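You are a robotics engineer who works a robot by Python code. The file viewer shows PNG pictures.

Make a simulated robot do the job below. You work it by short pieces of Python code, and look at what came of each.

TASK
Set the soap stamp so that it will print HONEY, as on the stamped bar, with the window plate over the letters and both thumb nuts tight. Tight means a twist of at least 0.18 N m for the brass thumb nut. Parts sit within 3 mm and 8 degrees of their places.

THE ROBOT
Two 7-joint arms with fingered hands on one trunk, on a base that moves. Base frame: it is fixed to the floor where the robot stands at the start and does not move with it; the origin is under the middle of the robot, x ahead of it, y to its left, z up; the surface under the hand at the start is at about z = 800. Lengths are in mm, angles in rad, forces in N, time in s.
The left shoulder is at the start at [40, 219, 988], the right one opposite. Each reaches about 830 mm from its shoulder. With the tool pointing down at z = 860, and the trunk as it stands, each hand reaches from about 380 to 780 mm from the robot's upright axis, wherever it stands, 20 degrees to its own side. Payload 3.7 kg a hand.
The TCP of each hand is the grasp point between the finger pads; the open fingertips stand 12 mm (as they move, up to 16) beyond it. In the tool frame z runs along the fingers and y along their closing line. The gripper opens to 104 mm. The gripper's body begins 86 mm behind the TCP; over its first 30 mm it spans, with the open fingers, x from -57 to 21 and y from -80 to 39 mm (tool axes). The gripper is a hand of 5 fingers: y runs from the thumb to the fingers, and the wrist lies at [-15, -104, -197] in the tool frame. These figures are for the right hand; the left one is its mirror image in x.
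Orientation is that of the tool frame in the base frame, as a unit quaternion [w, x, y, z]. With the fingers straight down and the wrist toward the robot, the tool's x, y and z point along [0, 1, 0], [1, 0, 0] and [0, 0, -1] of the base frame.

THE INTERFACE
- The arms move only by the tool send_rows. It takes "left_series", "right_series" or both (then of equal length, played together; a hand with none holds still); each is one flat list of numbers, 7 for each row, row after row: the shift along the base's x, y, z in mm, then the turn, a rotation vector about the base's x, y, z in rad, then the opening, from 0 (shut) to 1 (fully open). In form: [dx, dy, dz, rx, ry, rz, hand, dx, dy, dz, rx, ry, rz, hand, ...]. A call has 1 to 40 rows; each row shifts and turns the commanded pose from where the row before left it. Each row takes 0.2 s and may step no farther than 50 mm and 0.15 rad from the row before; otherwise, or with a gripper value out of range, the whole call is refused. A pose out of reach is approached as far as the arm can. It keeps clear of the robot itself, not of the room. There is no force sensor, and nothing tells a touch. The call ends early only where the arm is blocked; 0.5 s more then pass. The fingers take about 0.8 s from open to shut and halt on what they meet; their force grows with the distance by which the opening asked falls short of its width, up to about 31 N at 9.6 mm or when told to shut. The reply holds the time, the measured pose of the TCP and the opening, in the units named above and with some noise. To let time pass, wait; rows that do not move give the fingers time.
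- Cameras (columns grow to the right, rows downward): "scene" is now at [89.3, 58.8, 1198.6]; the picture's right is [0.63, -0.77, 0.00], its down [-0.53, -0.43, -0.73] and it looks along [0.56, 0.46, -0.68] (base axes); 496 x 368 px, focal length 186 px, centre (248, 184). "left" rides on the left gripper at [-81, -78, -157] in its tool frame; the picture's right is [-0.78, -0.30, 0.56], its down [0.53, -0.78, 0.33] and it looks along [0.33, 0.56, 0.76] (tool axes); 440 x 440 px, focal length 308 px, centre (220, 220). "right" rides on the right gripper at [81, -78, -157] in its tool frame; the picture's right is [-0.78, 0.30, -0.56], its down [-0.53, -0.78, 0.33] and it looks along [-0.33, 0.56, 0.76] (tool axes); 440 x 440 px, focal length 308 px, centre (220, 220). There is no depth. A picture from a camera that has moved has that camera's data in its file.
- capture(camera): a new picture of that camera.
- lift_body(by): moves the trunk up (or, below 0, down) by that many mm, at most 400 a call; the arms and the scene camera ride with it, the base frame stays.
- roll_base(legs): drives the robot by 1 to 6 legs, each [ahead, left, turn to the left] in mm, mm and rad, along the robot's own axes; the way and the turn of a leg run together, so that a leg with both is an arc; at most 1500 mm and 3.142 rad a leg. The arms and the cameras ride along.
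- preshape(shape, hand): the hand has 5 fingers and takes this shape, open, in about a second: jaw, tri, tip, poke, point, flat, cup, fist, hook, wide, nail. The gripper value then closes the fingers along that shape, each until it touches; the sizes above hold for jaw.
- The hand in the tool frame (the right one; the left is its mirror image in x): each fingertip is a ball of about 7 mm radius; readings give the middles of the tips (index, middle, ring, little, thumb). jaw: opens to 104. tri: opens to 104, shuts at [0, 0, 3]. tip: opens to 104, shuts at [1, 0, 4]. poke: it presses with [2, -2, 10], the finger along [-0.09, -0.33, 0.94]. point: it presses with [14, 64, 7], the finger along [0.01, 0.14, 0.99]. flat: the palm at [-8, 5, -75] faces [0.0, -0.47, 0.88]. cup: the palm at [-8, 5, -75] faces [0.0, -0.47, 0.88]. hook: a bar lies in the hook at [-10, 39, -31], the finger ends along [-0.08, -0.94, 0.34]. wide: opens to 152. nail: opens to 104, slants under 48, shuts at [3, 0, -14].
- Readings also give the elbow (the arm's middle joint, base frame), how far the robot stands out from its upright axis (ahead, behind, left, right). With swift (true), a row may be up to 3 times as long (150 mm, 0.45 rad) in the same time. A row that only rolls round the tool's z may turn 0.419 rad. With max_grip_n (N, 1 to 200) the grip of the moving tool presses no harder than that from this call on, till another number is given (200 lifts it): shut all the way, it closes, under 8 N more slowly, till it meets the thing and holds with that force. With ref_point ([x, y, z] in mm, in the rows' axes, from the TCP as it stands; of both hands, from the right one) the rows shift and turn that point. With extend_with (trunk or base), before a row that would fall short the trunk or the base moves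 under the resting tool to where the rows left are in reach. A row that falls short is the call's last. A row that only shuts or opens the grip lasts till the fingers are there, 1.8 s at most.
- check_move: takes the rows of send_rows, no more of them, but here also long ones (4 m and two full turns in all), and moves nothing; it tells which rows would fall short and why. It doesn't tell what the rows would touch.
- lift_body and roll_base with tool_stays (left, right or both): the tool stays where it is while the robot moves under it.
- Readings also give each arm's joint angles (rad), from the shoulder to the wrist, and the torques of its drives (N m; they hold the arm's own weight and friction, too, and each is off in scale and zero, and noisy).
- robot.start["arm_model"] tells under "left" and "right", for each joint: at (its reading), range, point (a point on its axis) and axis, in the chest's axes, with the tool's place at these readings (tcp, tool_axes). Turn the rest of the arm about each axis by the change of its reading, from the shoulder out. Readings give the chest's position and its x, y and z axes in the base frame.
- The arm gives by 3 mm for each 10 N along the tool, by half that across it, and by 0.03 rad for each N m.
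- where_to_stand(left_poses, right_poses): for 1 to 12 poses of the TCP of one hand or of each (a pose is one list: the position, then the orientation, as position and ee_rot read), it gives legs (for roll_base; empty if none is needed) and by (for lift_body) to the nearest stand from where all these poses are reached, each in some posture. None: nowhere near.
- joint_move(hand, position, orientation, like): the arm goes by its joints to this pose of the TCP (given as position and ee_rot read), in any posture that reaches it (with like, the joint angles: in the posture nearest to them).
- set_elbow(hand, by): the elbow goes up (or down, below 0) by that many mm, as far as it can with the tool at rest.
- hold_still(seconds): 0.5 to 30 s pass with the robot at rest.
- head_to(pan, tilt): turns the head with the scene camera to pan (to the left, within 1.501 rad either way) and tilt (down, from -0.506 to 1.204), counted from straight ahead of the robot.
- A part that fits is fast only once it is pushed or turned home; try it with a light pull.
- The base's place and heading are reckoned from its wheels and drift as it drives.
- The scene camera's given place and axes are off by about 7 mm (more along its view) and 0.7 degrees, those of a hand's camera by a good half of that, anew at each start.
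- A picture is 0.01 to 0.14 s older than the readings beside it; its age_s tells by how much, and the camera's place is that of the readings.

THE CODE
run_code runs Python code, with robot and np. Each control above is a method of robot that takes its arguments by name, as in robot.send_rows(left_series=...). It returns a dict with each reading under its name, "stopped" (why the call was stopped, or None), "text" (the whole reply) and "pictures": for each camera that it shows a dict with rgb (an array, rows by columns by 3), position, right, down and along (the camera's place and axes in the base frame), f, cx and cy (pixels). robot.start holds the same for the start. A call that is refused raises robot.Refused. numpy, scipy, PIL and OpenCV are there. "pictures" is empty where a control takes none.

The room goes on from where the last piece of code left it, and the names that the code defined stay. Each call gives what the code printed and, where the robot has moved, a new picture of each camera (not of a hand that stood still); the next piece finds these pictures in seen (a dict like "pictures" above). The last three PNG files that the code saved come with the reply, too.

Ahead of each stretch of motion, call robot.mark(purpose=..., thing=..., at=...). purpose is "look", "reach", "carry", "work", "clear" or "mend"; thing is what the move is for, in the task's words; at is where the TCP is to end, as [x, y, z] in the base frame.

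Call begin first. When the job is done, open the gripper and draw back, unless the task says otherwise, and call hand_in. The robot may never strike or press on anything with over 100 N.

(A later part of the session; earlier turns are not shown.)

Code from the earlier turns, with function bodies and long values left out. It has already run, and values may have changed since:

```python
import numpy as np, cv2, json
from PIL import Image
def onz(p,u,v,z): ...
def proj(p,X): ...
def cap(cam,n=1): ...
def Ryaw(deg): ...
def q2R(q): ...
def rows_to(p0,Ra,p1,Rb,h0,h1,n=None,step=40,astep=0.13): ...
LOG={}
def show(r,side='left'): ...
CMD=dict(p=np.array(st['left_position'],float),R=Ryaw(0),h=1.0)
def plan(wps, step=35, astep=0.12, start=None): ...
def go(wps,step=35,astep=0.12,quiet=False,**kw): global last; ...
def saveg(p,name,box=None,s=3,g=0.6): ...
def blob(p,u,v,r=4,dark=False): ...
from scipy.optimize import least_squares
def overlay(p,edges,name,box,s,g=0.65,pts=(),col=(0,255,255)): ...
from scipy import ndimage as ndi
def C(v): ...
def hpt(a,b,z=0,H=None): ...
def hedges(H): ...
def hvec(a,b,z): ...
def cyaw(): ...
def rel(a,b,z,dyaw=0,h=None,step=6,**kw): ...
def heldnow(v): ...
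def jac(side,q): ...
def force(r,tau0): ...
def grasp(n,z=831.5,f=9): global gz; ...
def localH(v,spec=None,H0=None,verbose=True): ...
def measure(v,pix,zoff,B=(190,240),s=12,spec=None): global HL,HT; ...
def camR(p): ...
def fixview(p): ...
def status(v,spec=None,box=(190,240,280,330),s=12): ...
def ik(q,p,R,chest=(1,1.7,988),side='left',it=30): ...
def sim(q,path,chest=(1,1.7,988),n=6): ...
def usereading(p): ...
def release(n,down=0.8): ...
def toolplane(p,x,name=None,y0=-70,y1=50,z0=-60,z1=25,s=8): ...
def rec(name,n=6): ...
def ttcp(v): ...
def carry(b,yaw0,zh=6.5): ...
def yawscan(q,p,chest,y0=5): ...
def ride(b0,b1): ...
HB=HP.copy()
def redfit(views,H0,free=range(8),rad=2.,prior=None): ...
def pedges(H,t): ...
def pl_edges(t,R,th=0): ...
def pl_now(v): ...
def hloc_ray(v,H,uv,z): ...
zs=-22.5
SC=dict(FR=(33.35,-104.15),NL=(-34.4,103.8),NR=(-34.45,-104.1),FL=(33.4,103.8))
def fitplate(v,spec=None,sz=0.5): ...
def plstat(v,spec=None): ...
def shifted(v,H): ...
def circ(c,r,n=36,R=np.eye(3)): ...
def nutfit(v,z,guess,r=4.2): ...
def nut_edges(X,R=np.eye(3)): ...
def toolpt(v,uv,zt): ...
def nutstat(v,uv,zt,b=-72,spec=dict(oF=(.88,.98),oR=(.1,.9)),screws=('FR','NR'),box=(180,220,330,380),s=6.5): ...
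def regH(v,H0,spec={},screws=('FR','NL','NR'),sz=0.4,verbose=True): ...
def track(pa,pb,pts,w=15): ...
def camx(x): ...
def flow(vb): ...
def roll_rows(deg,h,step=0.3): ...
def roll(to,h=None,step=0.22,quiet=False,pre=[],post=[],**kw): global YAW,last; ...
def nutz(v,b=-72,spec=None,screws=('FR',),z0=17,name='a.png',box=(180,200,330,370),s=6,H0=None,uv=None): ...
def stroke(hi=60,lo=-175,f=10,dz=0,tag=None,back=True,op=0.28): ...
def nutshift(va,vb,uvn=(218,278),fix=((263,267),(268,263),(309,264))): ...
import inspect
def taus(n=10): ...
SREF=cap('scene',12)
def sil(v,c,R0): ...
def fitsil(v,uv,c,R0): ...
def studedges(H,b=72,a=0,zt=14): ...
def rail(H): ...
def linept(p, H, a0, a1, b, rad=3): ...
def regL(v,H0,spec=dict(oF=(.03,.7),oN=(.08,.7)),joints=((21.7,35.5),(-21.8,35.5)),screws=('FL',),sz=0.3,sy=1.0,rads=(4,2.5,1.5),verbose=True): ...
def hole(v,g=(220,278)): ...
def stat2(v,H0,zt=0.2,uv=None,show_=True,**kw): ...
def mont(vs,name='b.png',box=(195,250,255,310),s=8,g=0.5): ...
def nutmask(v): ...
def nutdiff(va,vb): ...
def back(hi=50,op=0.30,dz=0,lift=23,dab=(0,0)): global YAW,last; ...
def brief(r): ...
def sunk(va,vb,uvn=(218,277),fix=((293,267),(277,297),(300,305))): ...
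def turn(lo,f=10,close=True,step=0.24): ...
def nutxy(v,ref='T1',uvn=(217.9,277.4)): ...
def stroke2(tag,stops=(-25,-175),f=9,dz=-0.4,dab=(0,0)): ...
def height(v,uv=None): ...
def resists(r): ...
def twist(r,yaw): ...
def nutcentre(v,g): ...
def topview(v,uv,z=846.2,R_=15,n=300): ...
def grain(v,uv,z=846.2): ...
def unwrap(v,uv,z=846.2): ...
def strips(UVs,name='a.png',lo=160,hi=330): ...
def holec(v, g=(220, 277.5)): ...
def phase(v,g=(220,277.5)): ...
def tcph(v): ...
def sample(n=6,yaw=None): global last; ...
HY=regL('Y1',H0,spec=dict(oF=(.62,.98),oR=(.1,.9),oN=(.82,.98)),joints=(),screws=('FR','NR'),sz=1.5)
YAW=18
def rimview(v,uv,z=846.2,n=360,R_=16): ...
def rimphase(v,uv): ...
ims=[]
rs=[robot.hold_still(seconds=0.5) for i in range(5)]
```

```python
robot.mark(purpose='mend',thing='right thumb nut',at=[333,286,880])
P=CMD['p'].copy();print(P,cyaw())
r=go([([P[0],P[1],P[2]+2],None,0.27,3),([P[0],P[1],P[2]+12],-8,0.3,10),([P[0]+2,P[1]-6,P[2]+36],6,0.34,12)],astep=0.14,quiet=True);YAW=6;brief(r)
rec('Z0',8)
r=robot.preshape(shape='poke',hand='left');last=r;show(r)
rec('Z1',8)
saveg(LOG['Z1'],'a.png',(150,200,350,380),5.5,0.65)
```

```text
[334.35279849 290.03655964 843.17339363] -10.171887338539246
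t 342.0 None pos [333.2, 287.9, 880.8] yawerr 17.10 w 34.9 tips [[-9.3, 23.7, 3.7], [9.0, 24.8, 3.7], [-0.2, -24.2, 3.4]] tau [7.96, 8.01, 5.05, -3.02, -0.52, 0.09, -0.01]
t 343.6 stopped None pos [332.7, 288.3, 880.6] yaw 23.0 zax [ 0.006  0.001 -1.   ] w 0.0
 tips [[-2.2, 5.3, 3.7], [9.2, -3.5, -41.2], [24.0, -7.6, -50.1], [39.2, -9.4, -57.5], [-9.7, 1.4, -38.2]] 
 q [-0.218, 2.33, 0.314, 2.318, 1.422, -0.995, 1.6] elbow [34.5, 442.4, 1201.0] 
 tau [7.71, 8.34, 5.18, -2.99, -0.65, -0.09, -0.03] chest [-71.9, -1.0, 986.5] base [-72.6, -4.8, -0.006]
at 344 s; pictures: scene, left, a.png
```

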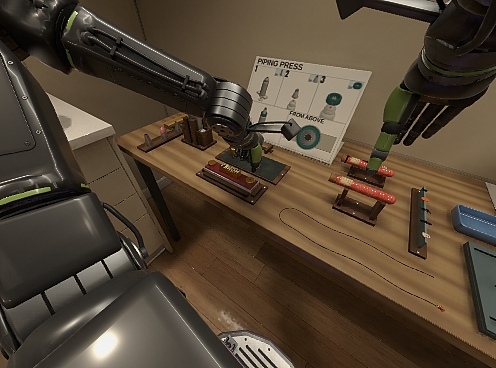

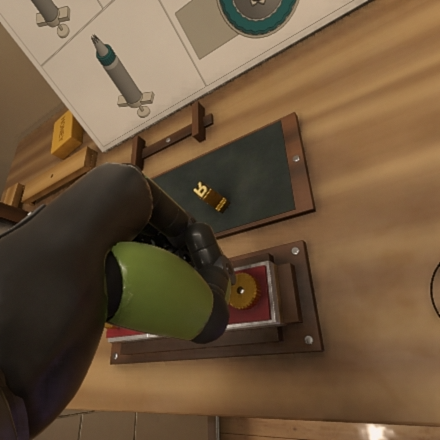

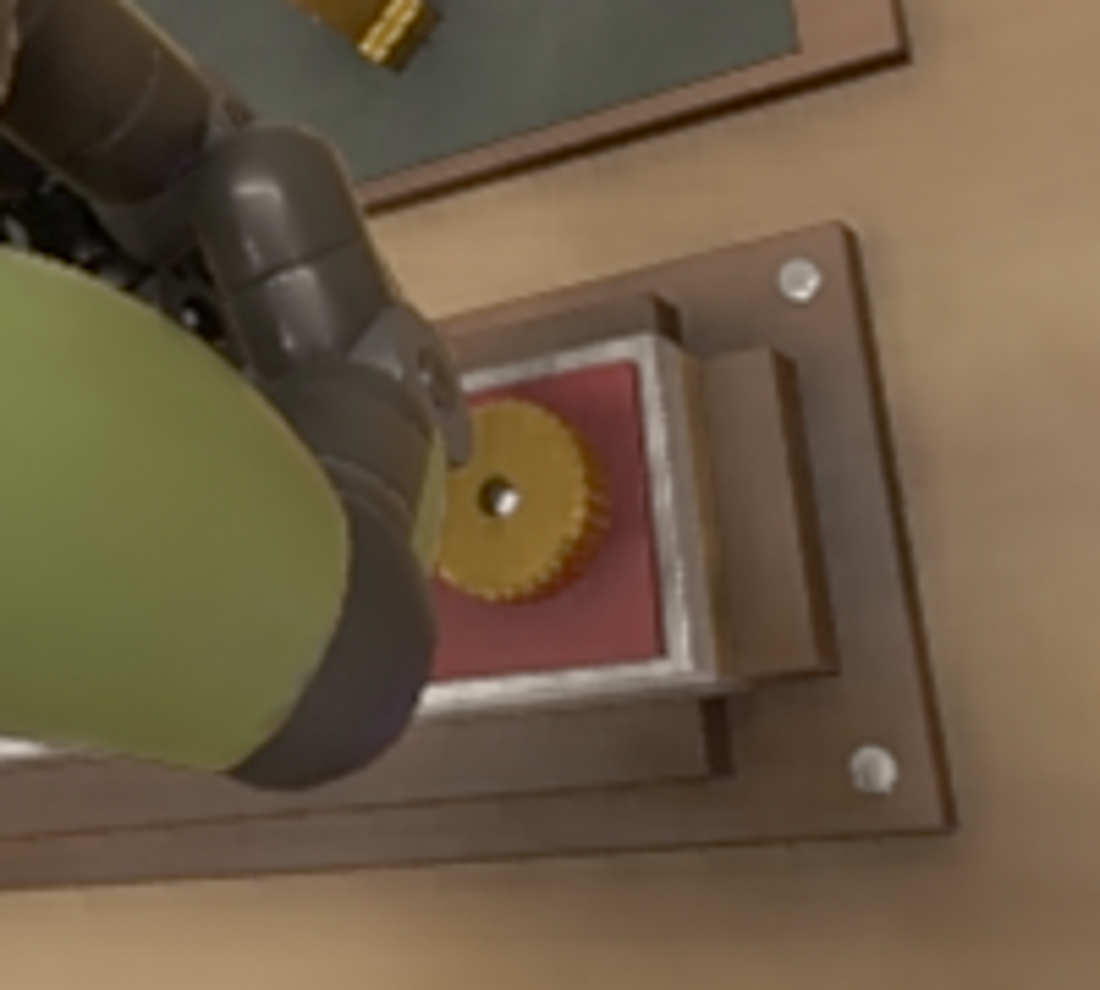

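```python
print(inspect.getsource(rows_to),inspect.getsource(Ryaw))
st=dict(p=np.array([334.35,290.04,843.17]),R=Ryaw(-10.17),h=0)
P=st['p']
rows,_=plan([([P[0],P[1],P[2]+2],None,0.27,3),([P[0],P[1],P[2]+12],-8,0.3,10),([P[0]+2,P[1]-6,P[2]+36],6,0.34,12)],35,0.14,start=st)
print(np.array(rows).reshape(-1,7).round(3))
print(CMD, cyaw())
for v in ['Y2','Y6','Z0','Z1']:
    print(v,'cam yaw %.1f'%np.degrees(np.arctan2(LOG[v]['R'][1,1],LOG[v]['R'][0,1])))
print(last['text'])
saveg(LOG['Z0'],'a.png',None,2,0.7)
```

```text
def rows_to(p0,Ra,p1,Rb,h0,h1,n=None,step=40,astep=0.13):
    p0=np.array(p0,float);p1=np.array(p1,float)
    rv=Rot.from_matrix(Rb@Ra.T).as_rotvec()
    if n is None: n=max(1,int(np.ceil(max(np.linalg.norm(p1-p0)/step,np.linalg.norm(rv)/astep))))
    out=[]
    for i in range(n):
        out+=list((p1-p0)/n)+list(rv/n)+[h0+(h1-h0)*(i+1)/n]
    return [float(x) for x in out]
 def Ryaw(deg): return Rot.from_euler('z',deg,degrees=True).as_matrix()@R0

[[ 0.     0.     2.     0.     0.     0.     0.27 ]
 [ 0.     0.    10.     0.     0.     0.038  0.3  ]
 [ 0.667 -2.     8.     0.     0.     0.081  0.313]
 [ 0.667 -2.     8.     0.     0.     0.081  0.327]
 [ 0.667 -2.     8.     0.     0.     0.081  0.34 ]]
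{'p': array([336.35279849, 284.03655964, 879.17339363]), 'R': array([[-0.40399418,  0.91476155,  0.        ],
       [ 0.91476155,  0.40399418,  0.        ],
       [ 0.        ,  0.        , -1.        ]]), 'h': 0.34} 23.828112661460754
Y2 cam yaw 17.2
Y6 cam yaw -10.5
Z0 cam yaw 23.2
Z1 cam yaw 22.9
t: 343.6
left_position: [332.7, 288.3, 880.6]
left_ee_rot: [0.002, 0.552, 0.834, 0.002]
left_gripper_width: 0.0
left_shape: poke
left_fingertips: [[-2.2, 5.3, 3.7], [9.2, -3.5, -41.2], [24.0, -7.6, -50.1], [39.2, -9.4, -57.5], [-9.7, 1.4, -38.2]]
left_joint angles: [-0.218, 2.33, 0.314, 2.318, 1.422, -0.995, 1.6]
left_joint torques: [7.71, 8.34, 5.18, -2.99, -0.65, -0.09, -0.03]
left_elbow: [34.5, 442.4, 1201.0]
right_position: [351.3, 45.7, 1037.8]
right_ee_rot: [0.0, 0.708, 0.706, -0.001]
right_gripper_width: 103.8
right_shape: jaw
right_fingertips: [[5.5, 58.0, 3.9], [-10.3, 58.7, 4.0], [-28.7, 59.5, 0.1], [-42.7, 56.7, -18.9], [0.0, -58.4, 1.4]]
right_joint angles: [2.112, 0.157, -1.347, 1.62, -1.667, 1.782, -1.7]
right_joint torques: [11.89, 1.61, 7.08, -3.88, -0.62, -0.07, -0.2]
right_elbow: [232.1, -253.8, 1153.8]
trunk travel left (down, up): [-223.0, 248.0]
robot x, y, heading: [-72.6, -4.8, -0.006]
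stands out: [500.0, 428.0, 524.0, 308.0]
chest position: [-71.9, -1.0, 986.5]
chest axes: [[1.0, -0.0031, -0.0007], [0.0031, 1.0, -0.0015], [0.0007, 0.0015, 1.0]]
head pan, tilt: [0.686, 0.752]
at 344 s; pictures: a.png
```

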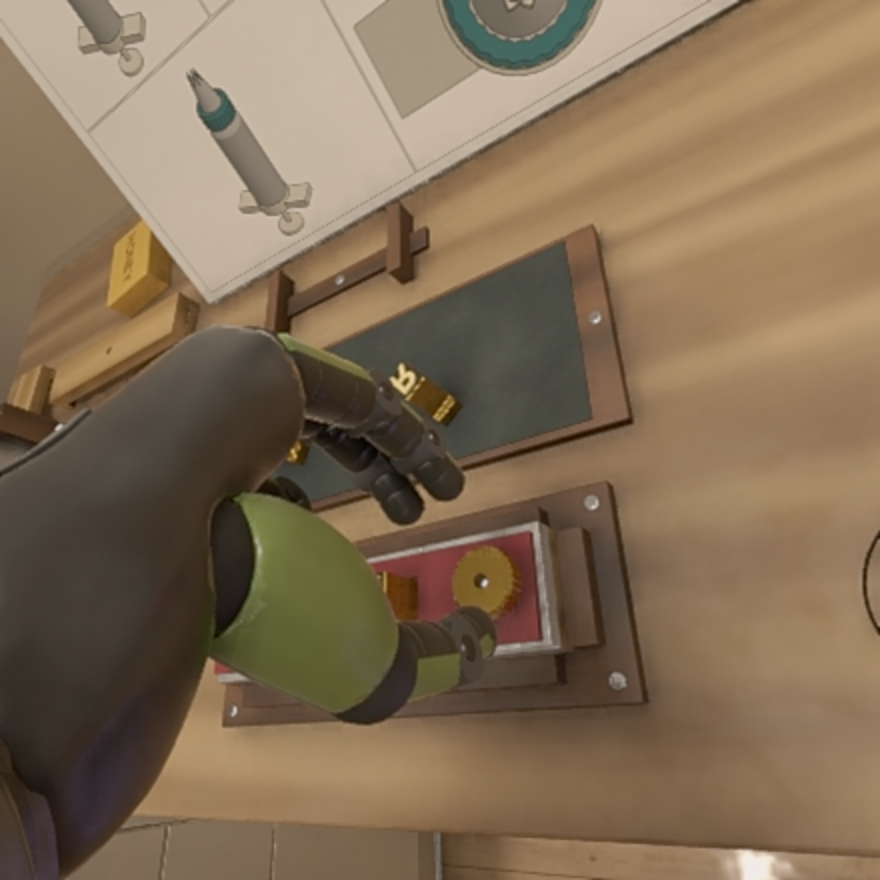

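```python
R0=np.array([[0,1,0],[1,0,0],[0,0,-1.]]);YAW=cyaw();CMD['h']=1.0
print('teeth',rimphase('Y1',holec('Y1',(250.7,287))),'\n     ',rimphase('Z0',holec('Z0',(241,290.5))),phase('Z0',(241,290.5)))
def regR(v,H0,**k): return regL(v,H0,spec=k.pop('spec',dict(oF=(.88,.98),oR=(.1,.9),oN=(.85,.98))),joints=(),screws=('FR','NR'),sz=1.0,**k)
def tipvs(v,H,b):
    q=LOG[v];T=q['tcp']+q['R']@q['tips'][0];d=q['R'].T@(T-hpt(0,b,16,H));print('   tip',q['tips'][0],'centre vs nut top centre, tool axes',d.round(2));return d
HZ=regR('Z1',HY);d=tipvs('Z1',HZ,-72)
mv=LOG['Z1']['R']@(np.array([-9,3,-10.5])-d);print(mv)
robot.mark(purpose='reach',thing='right thumb nut',at=[float(x) for x in (LOG['Z1']['tcp']+mv).round()])
r=go([(CMD['p']+mv+[0,0,-0.8],None,1.0,8)],quiet=True);brief(r)
rec('Z2',8);HZ=regR('Z2',HZ,spec=dict(oR=(.1,.9)));d=tipvs('Z2',HZ,-72)
m0=sample(3)
saveg(LOG['Z2'],'a.png',(150,200,350,380),5.5,0.65)
```

```text
teeth  9.1(0.3)  6.1(0.4)  0.6(0.4) 12.8(0.8)  7.8(0.4)  2.1(0.4)  0.3(0.9) 11.1(0.6) 
       7.0(0.3)  3.0(0.6)  0.6(0.4)  3.7(0.2)  3.3(0.2)  4.0(0.5) 12.7(1.1) 10.6(0.6) (12.4, 0.11)
Z1 holder [322.37 363.93 832.22   6.2 ] edges [-0.3 -0.3 -0.3 -0.4 -0.3 -0.1 -0.1 -0.1 -0.1 -0.1 -0.  -0.  -0.4 -0.1
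 -0.1  0.3  0.  -0.2  0.1 -0.   0.2  0.1  0.2 -0.1  0.3  0.5  0.3  0.4
  0.7  0.5  0.5  0.6  0.8 -1.2 -1.4] joints [] screws [-0.5  -0.09  0.49  0.95]
   tip [-2.2  5.3  3.7] centre vs nut top centre, tool axes [ -7.01   6.28 -28.66]
[ -2.12160991  -3.10856863 -18.18027268]
t 344.6 None pos [331.1, 284.3, 862.1] yawerr -0.83 w 0.0 tips [[-2.7, -0.2, 3.9], [8.5, -4.3, -46.8], [-5.8, -2.9, -40.5]] tau [8.57, 7.34, 5.02, -2.58, -0.63, -0.03, 0.0]
Z2 holder [323.48 363.91 832.04   5.7 ] edges [-0.2  0.3 -0.1  0.1 -0.1  0.1  0.1  0.   0.3 -0.1  0.  -0.2] joints [] screws [-0.11 -0.09  0.38  0.06]
   tip [-2.7 -0.2  3.9] centre vs nut top centre, tool axes [-10.24  -2.84 -10.15]
   345.1 [331.2, 284.3, 862.4] 0.0 [[-2.7, -0.2, 3.9], [8.5, -4.3, -46.8], [-5.8, -2.9, -40.5]] [8.14, 7.39, 5.15, -2.67, -0.59, -0.1, -0.01]
   345.6 [331.2, 284.3, 862.4] 0.0 [[-2.7, -0.2, 3.9], [8.5, -4.3, -46.8], [-5.8, -2.9, -40.5]] [7.81, 7.86, 5.05, -2.68, -0.61, -0.09, 0.01]
   346.1 [331.2, 284.3, 862.4] 0.0 [[-2.7, -0.2, 3.9], [8.5, -4.3, -46.8], [-5.8, -2.9, -40.5]] [7.84, 8.17, 5.17, -2.49, -0.6, -0.08, 0.01]
 mean [ 7.93  7.81  5.12 -2.61 -0.6  -0.09  0.  ] sd [0.15 0.32 0.05 0.09 0.01 0.01 0.01]
at 346 s; pictures: scene, left, a.png
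```

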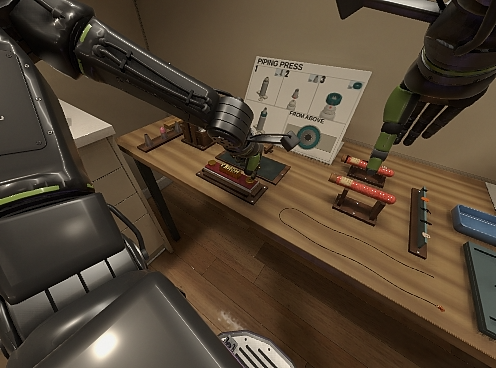

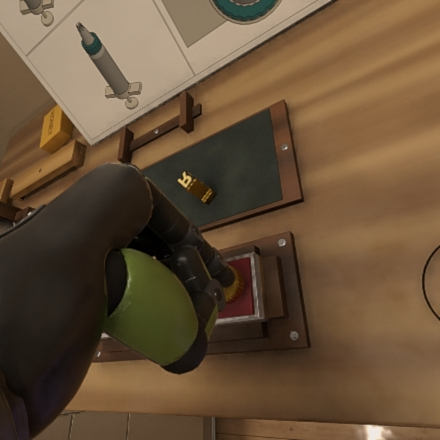

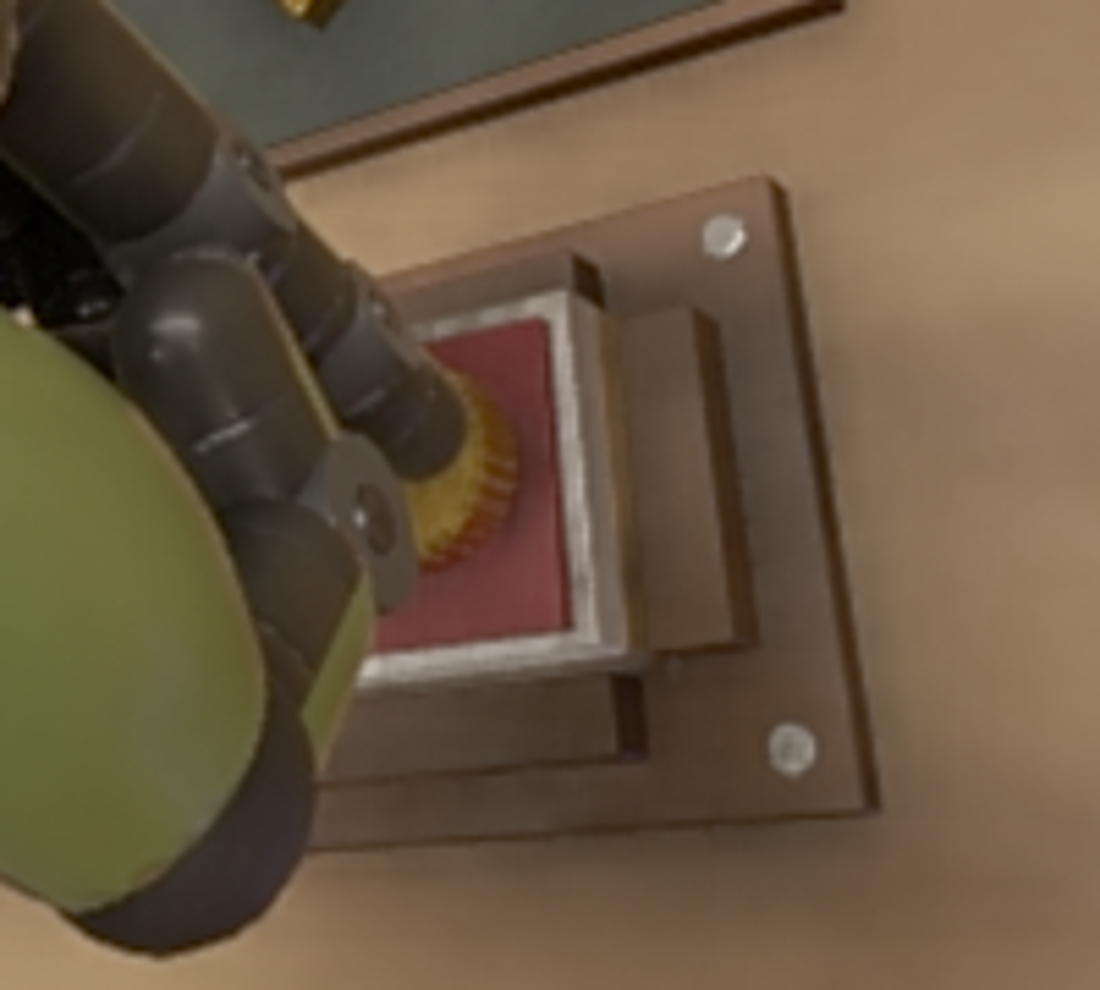

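```python
def regS(v,H0,screws):
    p=C(v);H=H0.copy();so={}
    for k,g in screws.items():
        b=blob(p,*g,6);so[k]=np.array(blob(p,*b,5))
    def res(x):
        H2=H.copy();H2[:4]=x;return np.array([e for k in so for e in proj(p,hpt(*SC[k],zs,H2))-so[k]]+[(x[2]-830.3)/10])
    s=least_squares(res,H[:4]);H[:4]=s.x;print(v,'cradle',H[:4].round(2),s.fun.round(2));return H
ims=[]
for v,sc in [('Y1',dict(FR=(301.5,244),NR=(326,333),NL=(121,375))),('Z0',dict(FR=(295.5,251),NR=(308.5,340),NL=(116.5,355.5))),('Z1',dict(FR=(295,251),NR=(308.5,340),NL=(116,355)))]:
    H=regS(v,HY,sc);p=C(v);c=proj(p,hpt(0,-72,0,H)).astype(int)
    ims.append(np.array(overlay(p,list(hedges(H).values())+circ(hpt(0,-72,16,H),12.4),None,(c[0]-55,c[1]-55,c[0]+65,c[1]+60),4.2)))
    print('  reading vs picture pose',(LOG[v]['pos_pic']-LOG[v]['position']).round(2))
Image.fromarray(np.hstack(ims)).save('a.png')
```

```text
Y1 cradle [325.7  363.81 830.19   5.51] [-0.42 -0.09  0.31  0.17  0.08 -0.13 -0.01]
  reading vs picture pose [-1.3  -0.7   0.13]
Z0 cradle [325.3  365.32 827.19   5.42] [-0.13 -0.07  0.11  0.08 -0.01 -0.04 -0.31]
  reading vs picture pose [-0.77 -0.85  0.89]
Z1 cradle [324.64 365.27 828.82   5.4 ] [ 0.12 -0.2  -0.17  0.12  0.08  0.07 -0.15]
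  reading vs picture pose [ 0.32 -0.39  0.8 ]
at 346 s; pictures: a.png
```

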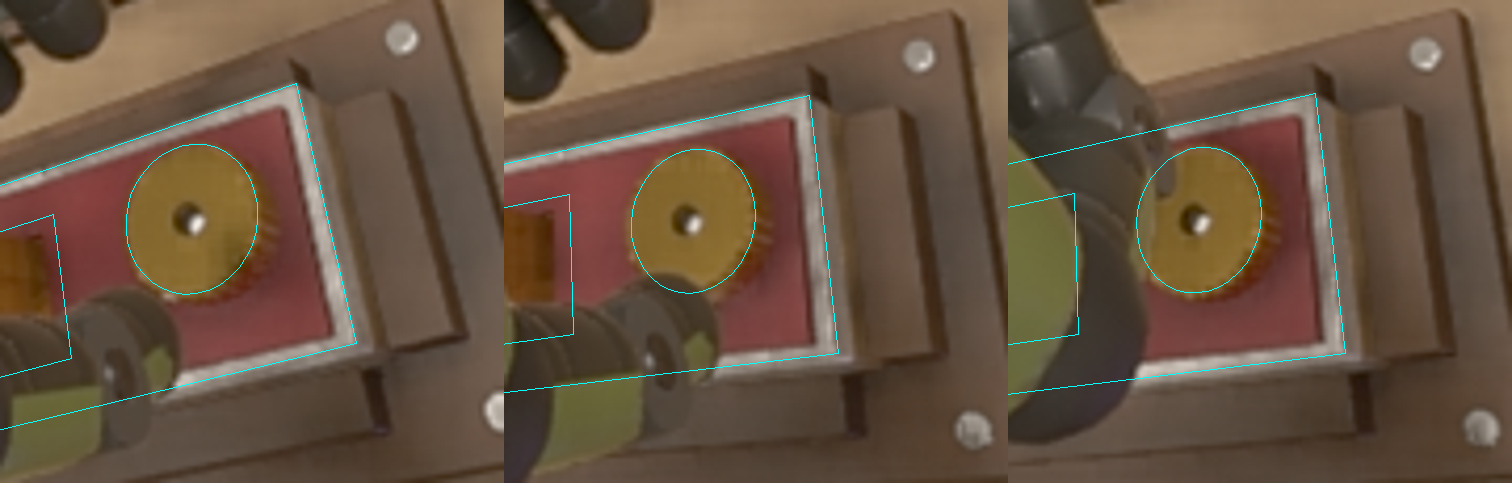

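```python
def regE(v,H0,spec=dict(oF=(.93,.99),oR=(.08,.92),oN=(.84,.98)),verbose=True):
    H=H0.copy();H[2]=830.3;H[3]=5.5
    return regL(v,H,spec=spec,joints=(),screws=(),sz=0.05,sy=0.15,rads=(3,2,1.5),verbose=verbose)
X=onz(C('Z1'),*holec('Z1',(240.5,290.4)),846.3);print('nut from Z1',X.round(2))
H0=HY.copy();H0[:2]+=X[:2]-hpt(0,-72,0,HY)[:2]
HZ=regE('Z2',H0);d=tipvs('Z2',HZ,-72);print(hpt(0,-72,16,HZ))
q=LOG['Z2'];T=q['tcp']+q['R']@q['tips'][0];p=C('Z2')
cam=p['position'];n=(T-cam)/np.linalg.norm(T-cam);e1=np.cross(n,[0,0,1]);e1/=np.linalg.norm(e1);e2=np.cross(n,e1)
ball=[(T+7*(np.cos(a)*e1+np.sin(a)*e2),T+7*(np.cos(a+.2)*e1+np.sin(a+.2)*e2)) for a in np.arange(0,6.28,.2)]
overlay(p,list(hedges(HZ).values())+circ(hpt(0,-72,16,HZ),12.4)+ball,'a.png',(190,235,290,335),10)
```

```text
nut from Z1 [330.81 293.21 846.3 ]
Z2 holder [323.09 364.71 830.32   5.6 ] edges [-0.9 -0.9 -0.9 -0.9 -0.9 -0.9 -0.9 -0.9 -0.9 -0.9 -0.9 -0.9 -0.2  0.
  0.   0.   0.   0.   0.3 -0.1  0.3 -0.1  0.  -0.2  0.5  0.7  0.6  0.6
  0.7  0.6  0.7  0.9  0.7  0.9  0.7  0.7] joints [] screws []
   tip [-2.7 -0.2  3.9] centre vs nut top centre, tool axes [-11.17  -2.66 -11.87]
[330.11583686 293.05586036 846.31829697]
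at 346 s; pictures: a.png
```

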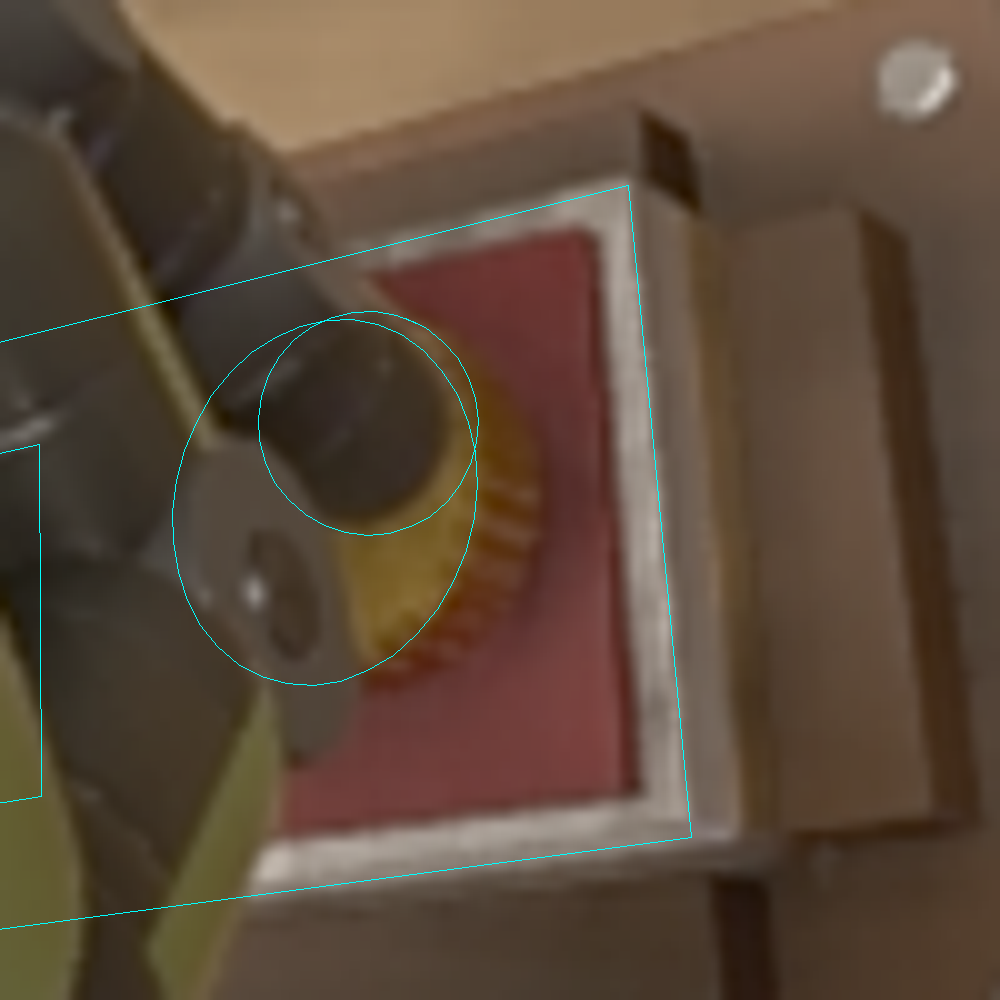

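```python
def orthoH(v,H,z,a=(-45,45),b=(-115,-35),s=7):
    p=C(v);A,B_=np.meshgrid(np.arange(a[1],a[0],-1/s),np.arange(b[1],b[0],-1/s),indexing='ij')
    P=hpt(0,0,z,H)+A[...,None]*hvec(1,0,0)+B_[...,None]*hvec(0,1,0)-p['position']
    u=p['cx']+p['f']*(P@p['right'])/(P@p['along']);w=p['cy']+p['f']*(P@p['down'])/(P@p['along'])
    im=np.stack([ndi.map_coordinates(LOG[v]['rgb'][...,c],[w-.5,u-.5],order=3) for c in range(3)],-1)
    im=(255*(np.clip(im,0,255)/255)**0.65).astype(np.uint8)
    for aa in (22.8,-22.8): im[int((a[1]-aa)*s),::6]=(0,255,255)
    im[::6,int((b[1]+89.7)*s)]=(0,255,255)
    return im
ims=[]
for v,sc in [('M5',dict(FR=(280.6,243.4),NR=(336,307.5))),('Y1',dict(FR=(301.5,244),NR=(326,333),NL=(121,375))),('Z0',dict(FR=(295.5,251),NR=(308.5,340),NL=(116.5,355.5)))]:
    H=regS(v,HY if v!='M5' else HB,sc);ims.append(orthoH(v,H,0,b=(-115,-45)))
Image.fromarray(np.hstack(ims)).save('a.png')
S2=cap('scene',16);uv=proj(S2,[325,340,835]);ims=[]
for s in (SREF,S2):
    uv=proj(s,[325+(2 if s is S2 else 0),340-(5 if s is S2 else 0),835]);M=np.array([[11,0,440-11*uv[0]],[0,11,330-11*uv[1]]],float)
    ims.append((255*(np.clip(cv2.warpAffine(np.float32(s['rgb']),M,(760,660),flags=cv2.INTER_CUBIC),0,255)/255)**0.7).astype(np.uint8))
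Image.fromarray(np.hstack(ims)).save('b.png')
```

```text
M5 cradle [323.08 368.32 831.45   5.47] [ 0.03  0.03 -0.02 -0.02  0.12]
Y1 cradle [325.7  363.81 830.19   5.51] [-0.42 -0.09  0.31  0.17  0.08 -0.13 -0.01]
Z0 cradle [325.3  365.32 827.19   5.42] [-0.13 -0.07  0.11  0.08 -0.01 -0.04 -0.31]
at 346 s; pictures: a.png, b.png
```

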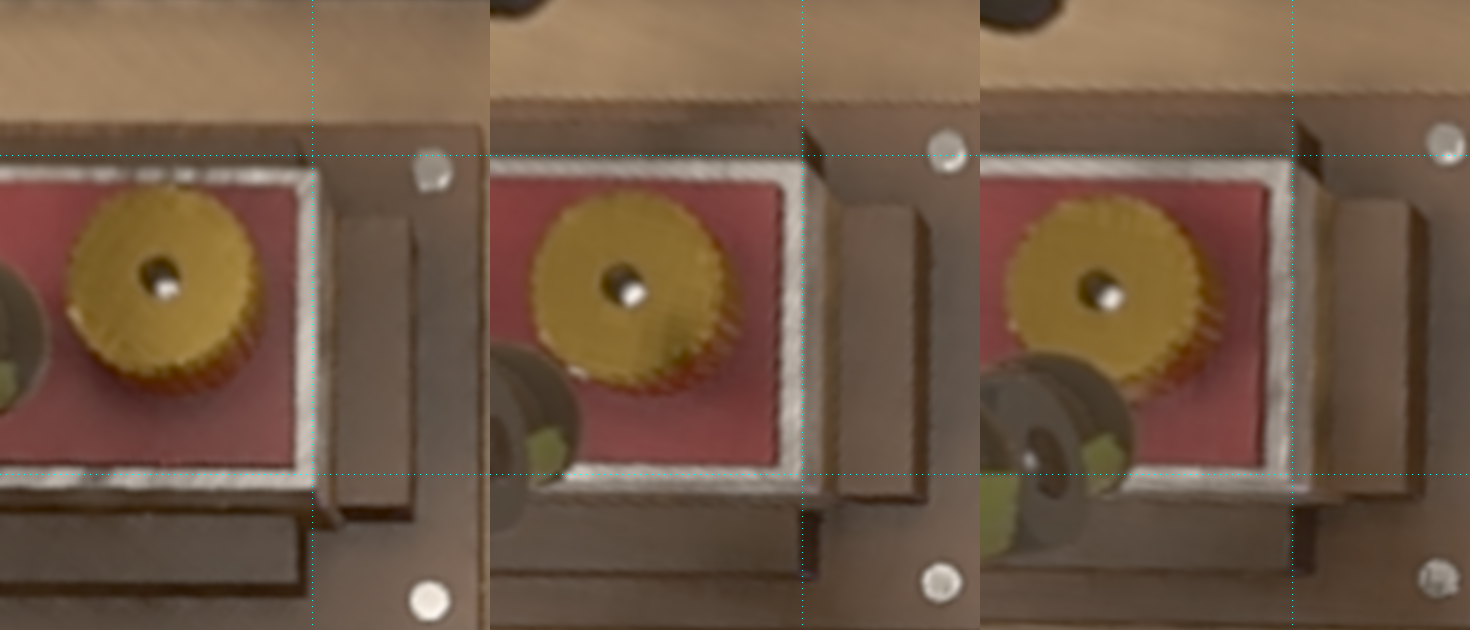

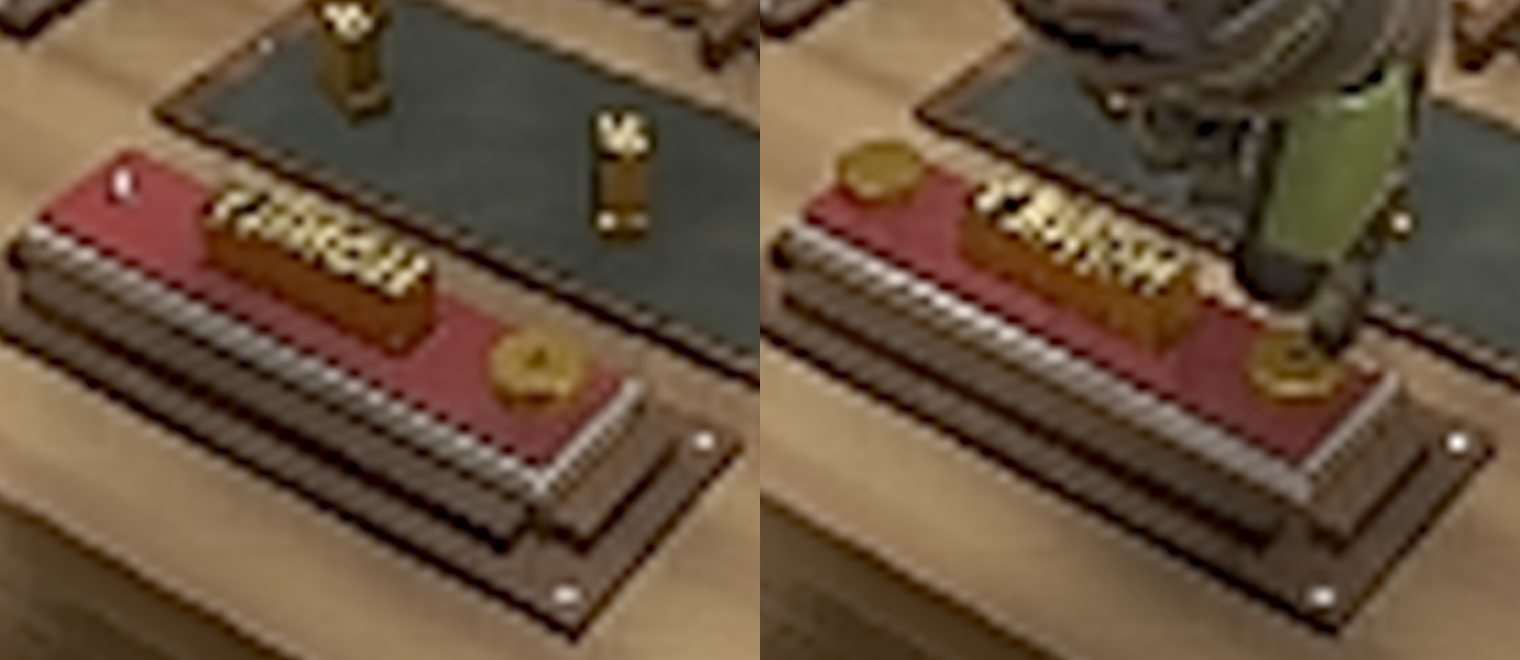

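```python
TAU0=m0['left_joint torques'].copy()
def wrench(r,tau0=None):
    tau0=TAU0 if tau0 is None else tau0
    J=jac('left',r['left_joint angles']);R=q2R(r['left_ee_rot']);c=R@(np.array(r['left_fingertips'][0])+[0,0,5])/1000
    A=J[:,:3]+np.cross(J[:,3:],c);W=1/np.array([.8,.8,.6,.4,.25,.25,.06])
    d=np.array(r['left_joint torques'])-tau0;F=np.linalg.lstsq(A*W[:,None],d*W,rcond=None)[0]
    Ft=Ryaw(YAW).T@F;print('   force on nut, tool axes',Ft.round(1),'resid',(d-A@F).round(2));return Ft
def tipw(r): return np.array(r['left_position'])+q2R(r['left_ee_rot'])@np.array(r['left_fingertips'][0])
NUT=np.array([330.3,292.6,846.3])
def rep(r):
    d=Ryaw(YAW).T@(tipw(r)-NUT);print('t',r['t'],r['stopped'],'pos',r['left_position'],'zax',q2R(r['left_ee_rot'])[:2,2].round(3),'tip',r['left_fingertips'][0],'vs nut',d.round(1));F=wrench(r)
    print('   twist %.2f'%((d[0]*F[1]-d[1]*F[0])/1000));return d,F
def tmove(x,y,z,step=3,**k): return go([(CMD['p']+Ryaw(YAW)@np.array([x,y,z]),None,1.0,step)],quiet=True,**k)
robot.mark(purpose='work',thing='right thumb nut',at=[329.5,287.8,855])
r=tmove(1.6,5.4,3.0,6);rep(r)
r=tmove(0,0,8,3);rep(r)
rec('Z3',8)
saveg(LOG['Z3'],'a.png',(180,225,300,345),8,0.65)
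```

```text
t 347.0 None pos [336.5, 287.3, 858.8] zax [0.006 0.001] tip [-2.7, -0.2, 3.9] vs nut [-10.1   3.3  -8.6]
   force on nut, tool axes [-0.3 -1.1 -1.5] resid [ 0.03  0.38 -0.07  0.17 -0.06 -0.13  0.05]
   twist 0.01
t 348.0 None pos [337.4, 288.0, 856.2] zax [ 0.013 -0.002] tip [-2.7, -1.2, 2.2] vs nut [-9.8  3.4 -7.7]
   force on nut, tool axes [-2.2  0.5 12.8] resid [ 0.06 -0.27 -0.01 -0.04  0.08 -0.06  0.02]
   twist 0.00
at 348 s; pictures: scene, left, a.png
```

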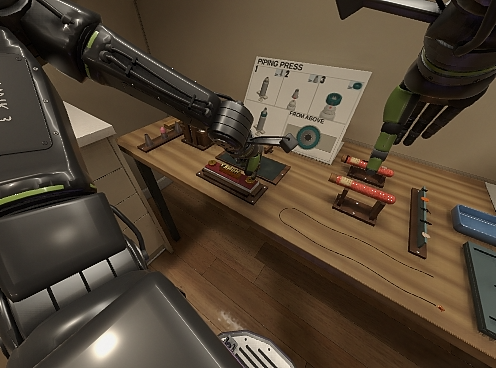

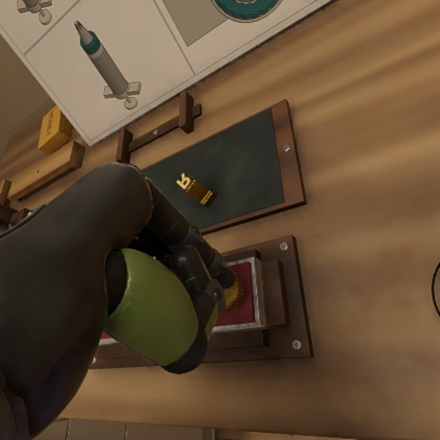

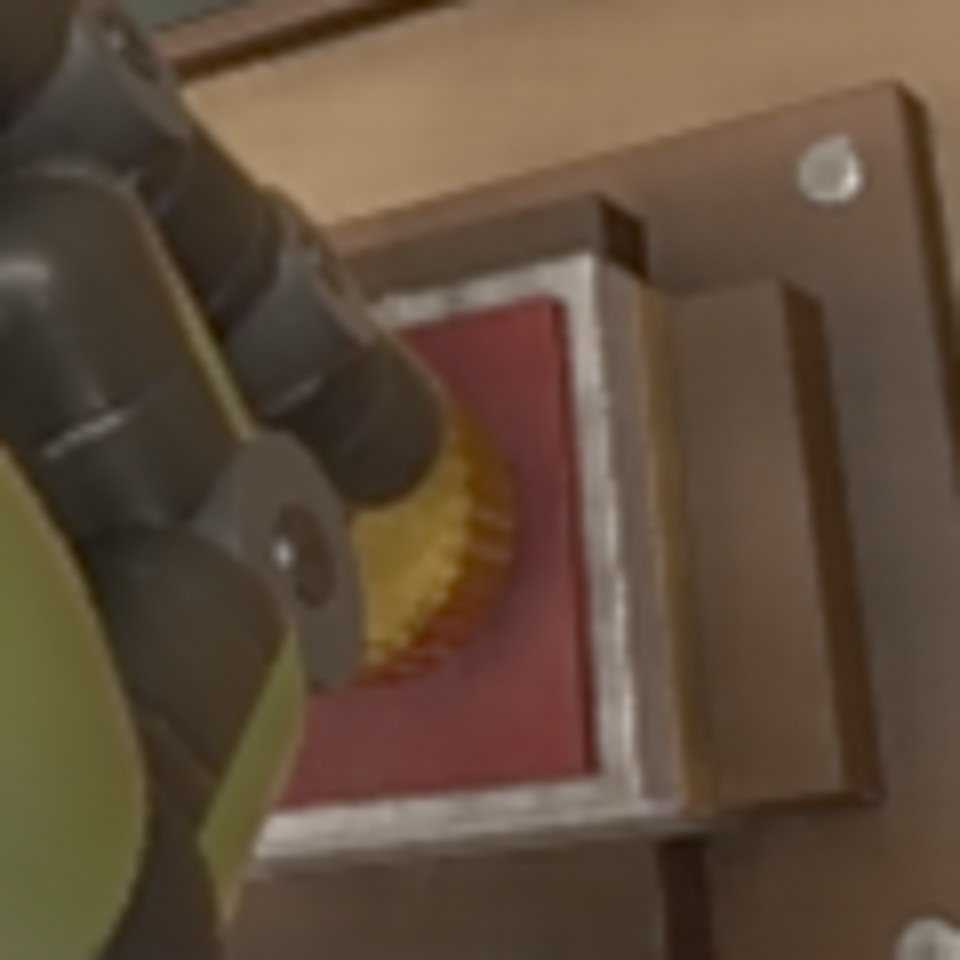

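```python
r=tmove(0.6,-2,6,3);d,F=rep(r)
if np.hypot(d[0],d[1])<11 and d[2]<-4:
    r=tmove(0.3,-2.5,5,3);d,F=rep(r)
rec('Z4',8)
saveg(LOG['Z4'],'a.png',(180,225,300,345),8,0.65)
```

```text
t 349.1 None pos [337.0, 287.7, 856.6] zax [0.023 0.002] tip [-2.0, 0.5, 3.0] vs nut [-9.2  4.7 -7.3]
   force on nut, tool axes [-2.3 -0.4 25.4] resid [ 0.76 -0.66 -0.5  -0.07  0.09  0.08  0.01]
   twist 0.01
t 349.9 None pos [335.4, 286.8, 856.7] zax [0.034 0.004] tip [-1.7, 0.3, 3.2] vs nut [-9.1  2.7 -7.2]
   force on nut, tool axes [-2.4  0.2 36.3] resid [ 0.75 -0.7  -0.45 -0.28  0.26  0.14 -0.01]
   twist 0.01
at 350 s; pictures: scene, a.png
```

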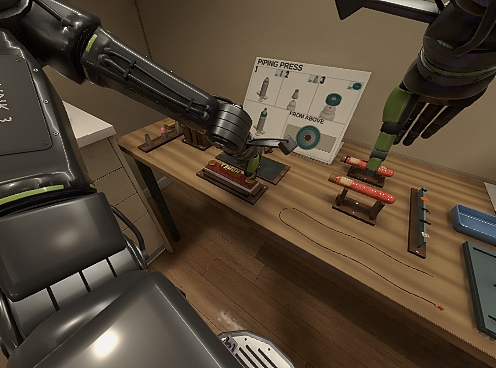

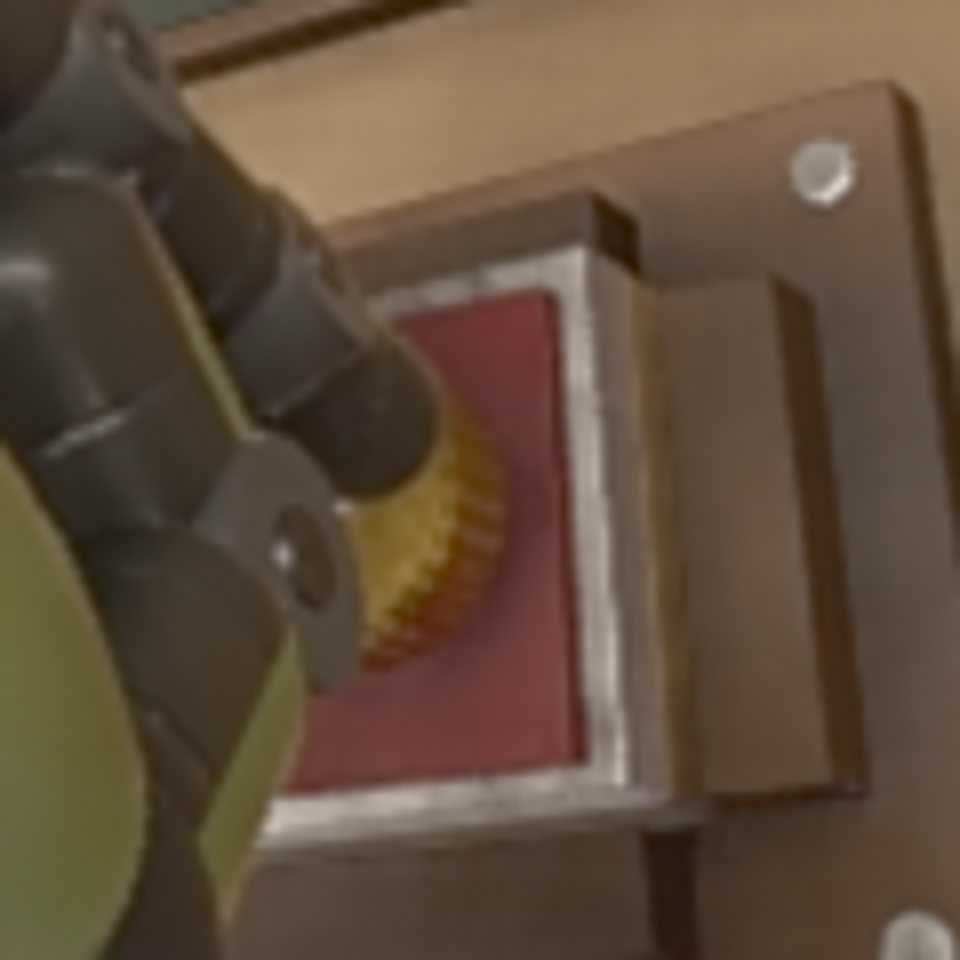

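```python
for k in range(4):
    r=tmove(0.2,-3,1.8 if k<2 else 0,4);d,F=rep(r)
    if r['stopped'] or d[1]<-2.5 or np.hypot(d[0],d[1])>11 or (d[0]*F[1]-d[1]*F[0])>250 or F[2]>55: break
rec('Z5',8)
saveg(LOG['Z5'],'a.png',(180,225,300,345),8,0.65)
```

```text
t 350.5 None pos [333.4, 287.4, 858.0] zax [0.039 0.005] tip [-2.1, 3.5, 4.5] vs nut [-8.2  4.4 -7.4]
   force on nut, tool axes [-2.9  0.1 42.6] resid [ 0.87 -0.2  -0.6  -0.24  0.31  0.06  0.03]
   twist 0.01
t 351.1 None pos [331.2, 283.3, 855.8] zax [0.048 0.007] tip [-2.0, 3.9, 4.1] vs nut [-11.    1.1  -5.6]
   force on nut, tool axes [-4.4  1.1 47.5] resid [ 0.34  0.42 -0.21 -0.41  0.48  0.01  0.03]
   twist -0.01
at 351 s; pictures: scene, left, a.png
```

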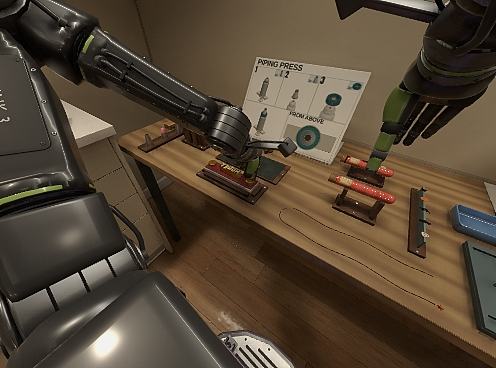

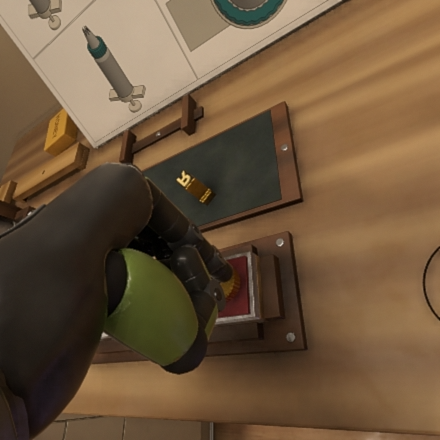

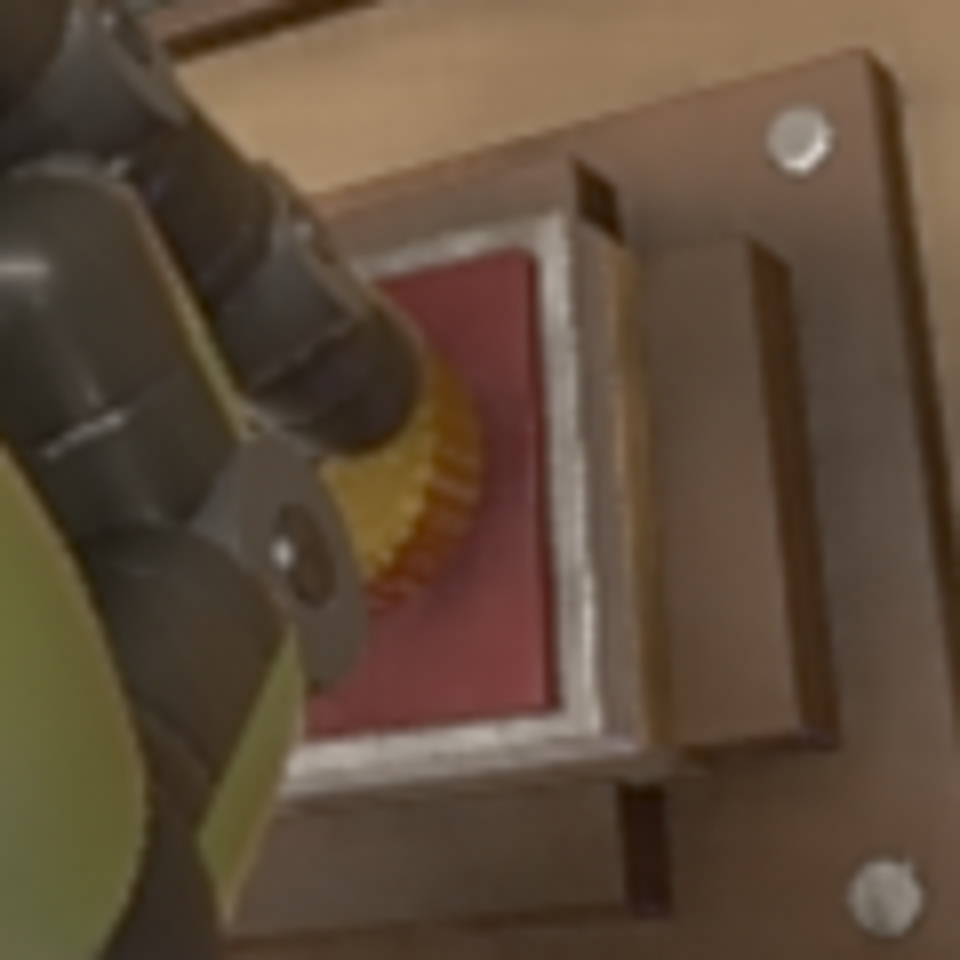

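```python
for k in range(3):
    r=tmove(0.8,-3.5,0,4);d,F=rep(r);print('    tau',r['left_joint torques'])
    if r['stopped'] or d[1]<-2.5 or np.hypot(d[0],d[1])>11.5 or (d[0]*F[1]-d[1]*F[0])>250 or F[2]>58 or d[2]>-3: break
rec('Z6',8)
saveg(LOG['Z6'],'a.png',(170,205,290,325),8,0.65)
```

```text
t 351.8 None pos [330.3, 282.5, 857.3] zax [0.05  0.007] tip [-1.3, 6.2, 5.2] vs nut [-10.7   2.3  -6.1]
   force on nut, tool axes [-1.3  0.7 47.4] resid [ 0.81 -0.55 -0.48 -0.22  0.28  0.04  0.03]
   twist -0.00
    tau [-8.6, 4.07, -7.2, 6.48, 4.07, 0.63, -0.43]
t 352.5 None pos [328.1, 285.2, 856.6] zax [0.052 0.006] tip [-1.5, 5.2, 5.5] vs nut [-7.5  0.4 -5.1]
   force on nut, tool axes [ 0.5 -4.9 44.2] resid [ 1.15 -0.55 -0.68 -0.39  0.42  0.13  0.02]
   twist 0.04
    tau [-7.78, 4.18, -7.26, 7.75, 4.81, 0.6, -0.55]
t 353.2 None pos [325.7, 281.8, 856.8] zax [0.059 0.006] tip [-1.0, 9.3, 5.1] vs nut [-9.3  1.  -6. ]
   force on nut, tool axes [ 3.5 -2.9 47.5] resid [ 0.57  0.24 -0.32 -0.34  0.39  0.05  0.03]
   twist 0.02
    tau [-9.55, 4.86, -8.69, 7.69, 5.09, -0.13, -0.64]
at 353 s; pictures: scene, left, a.png
```

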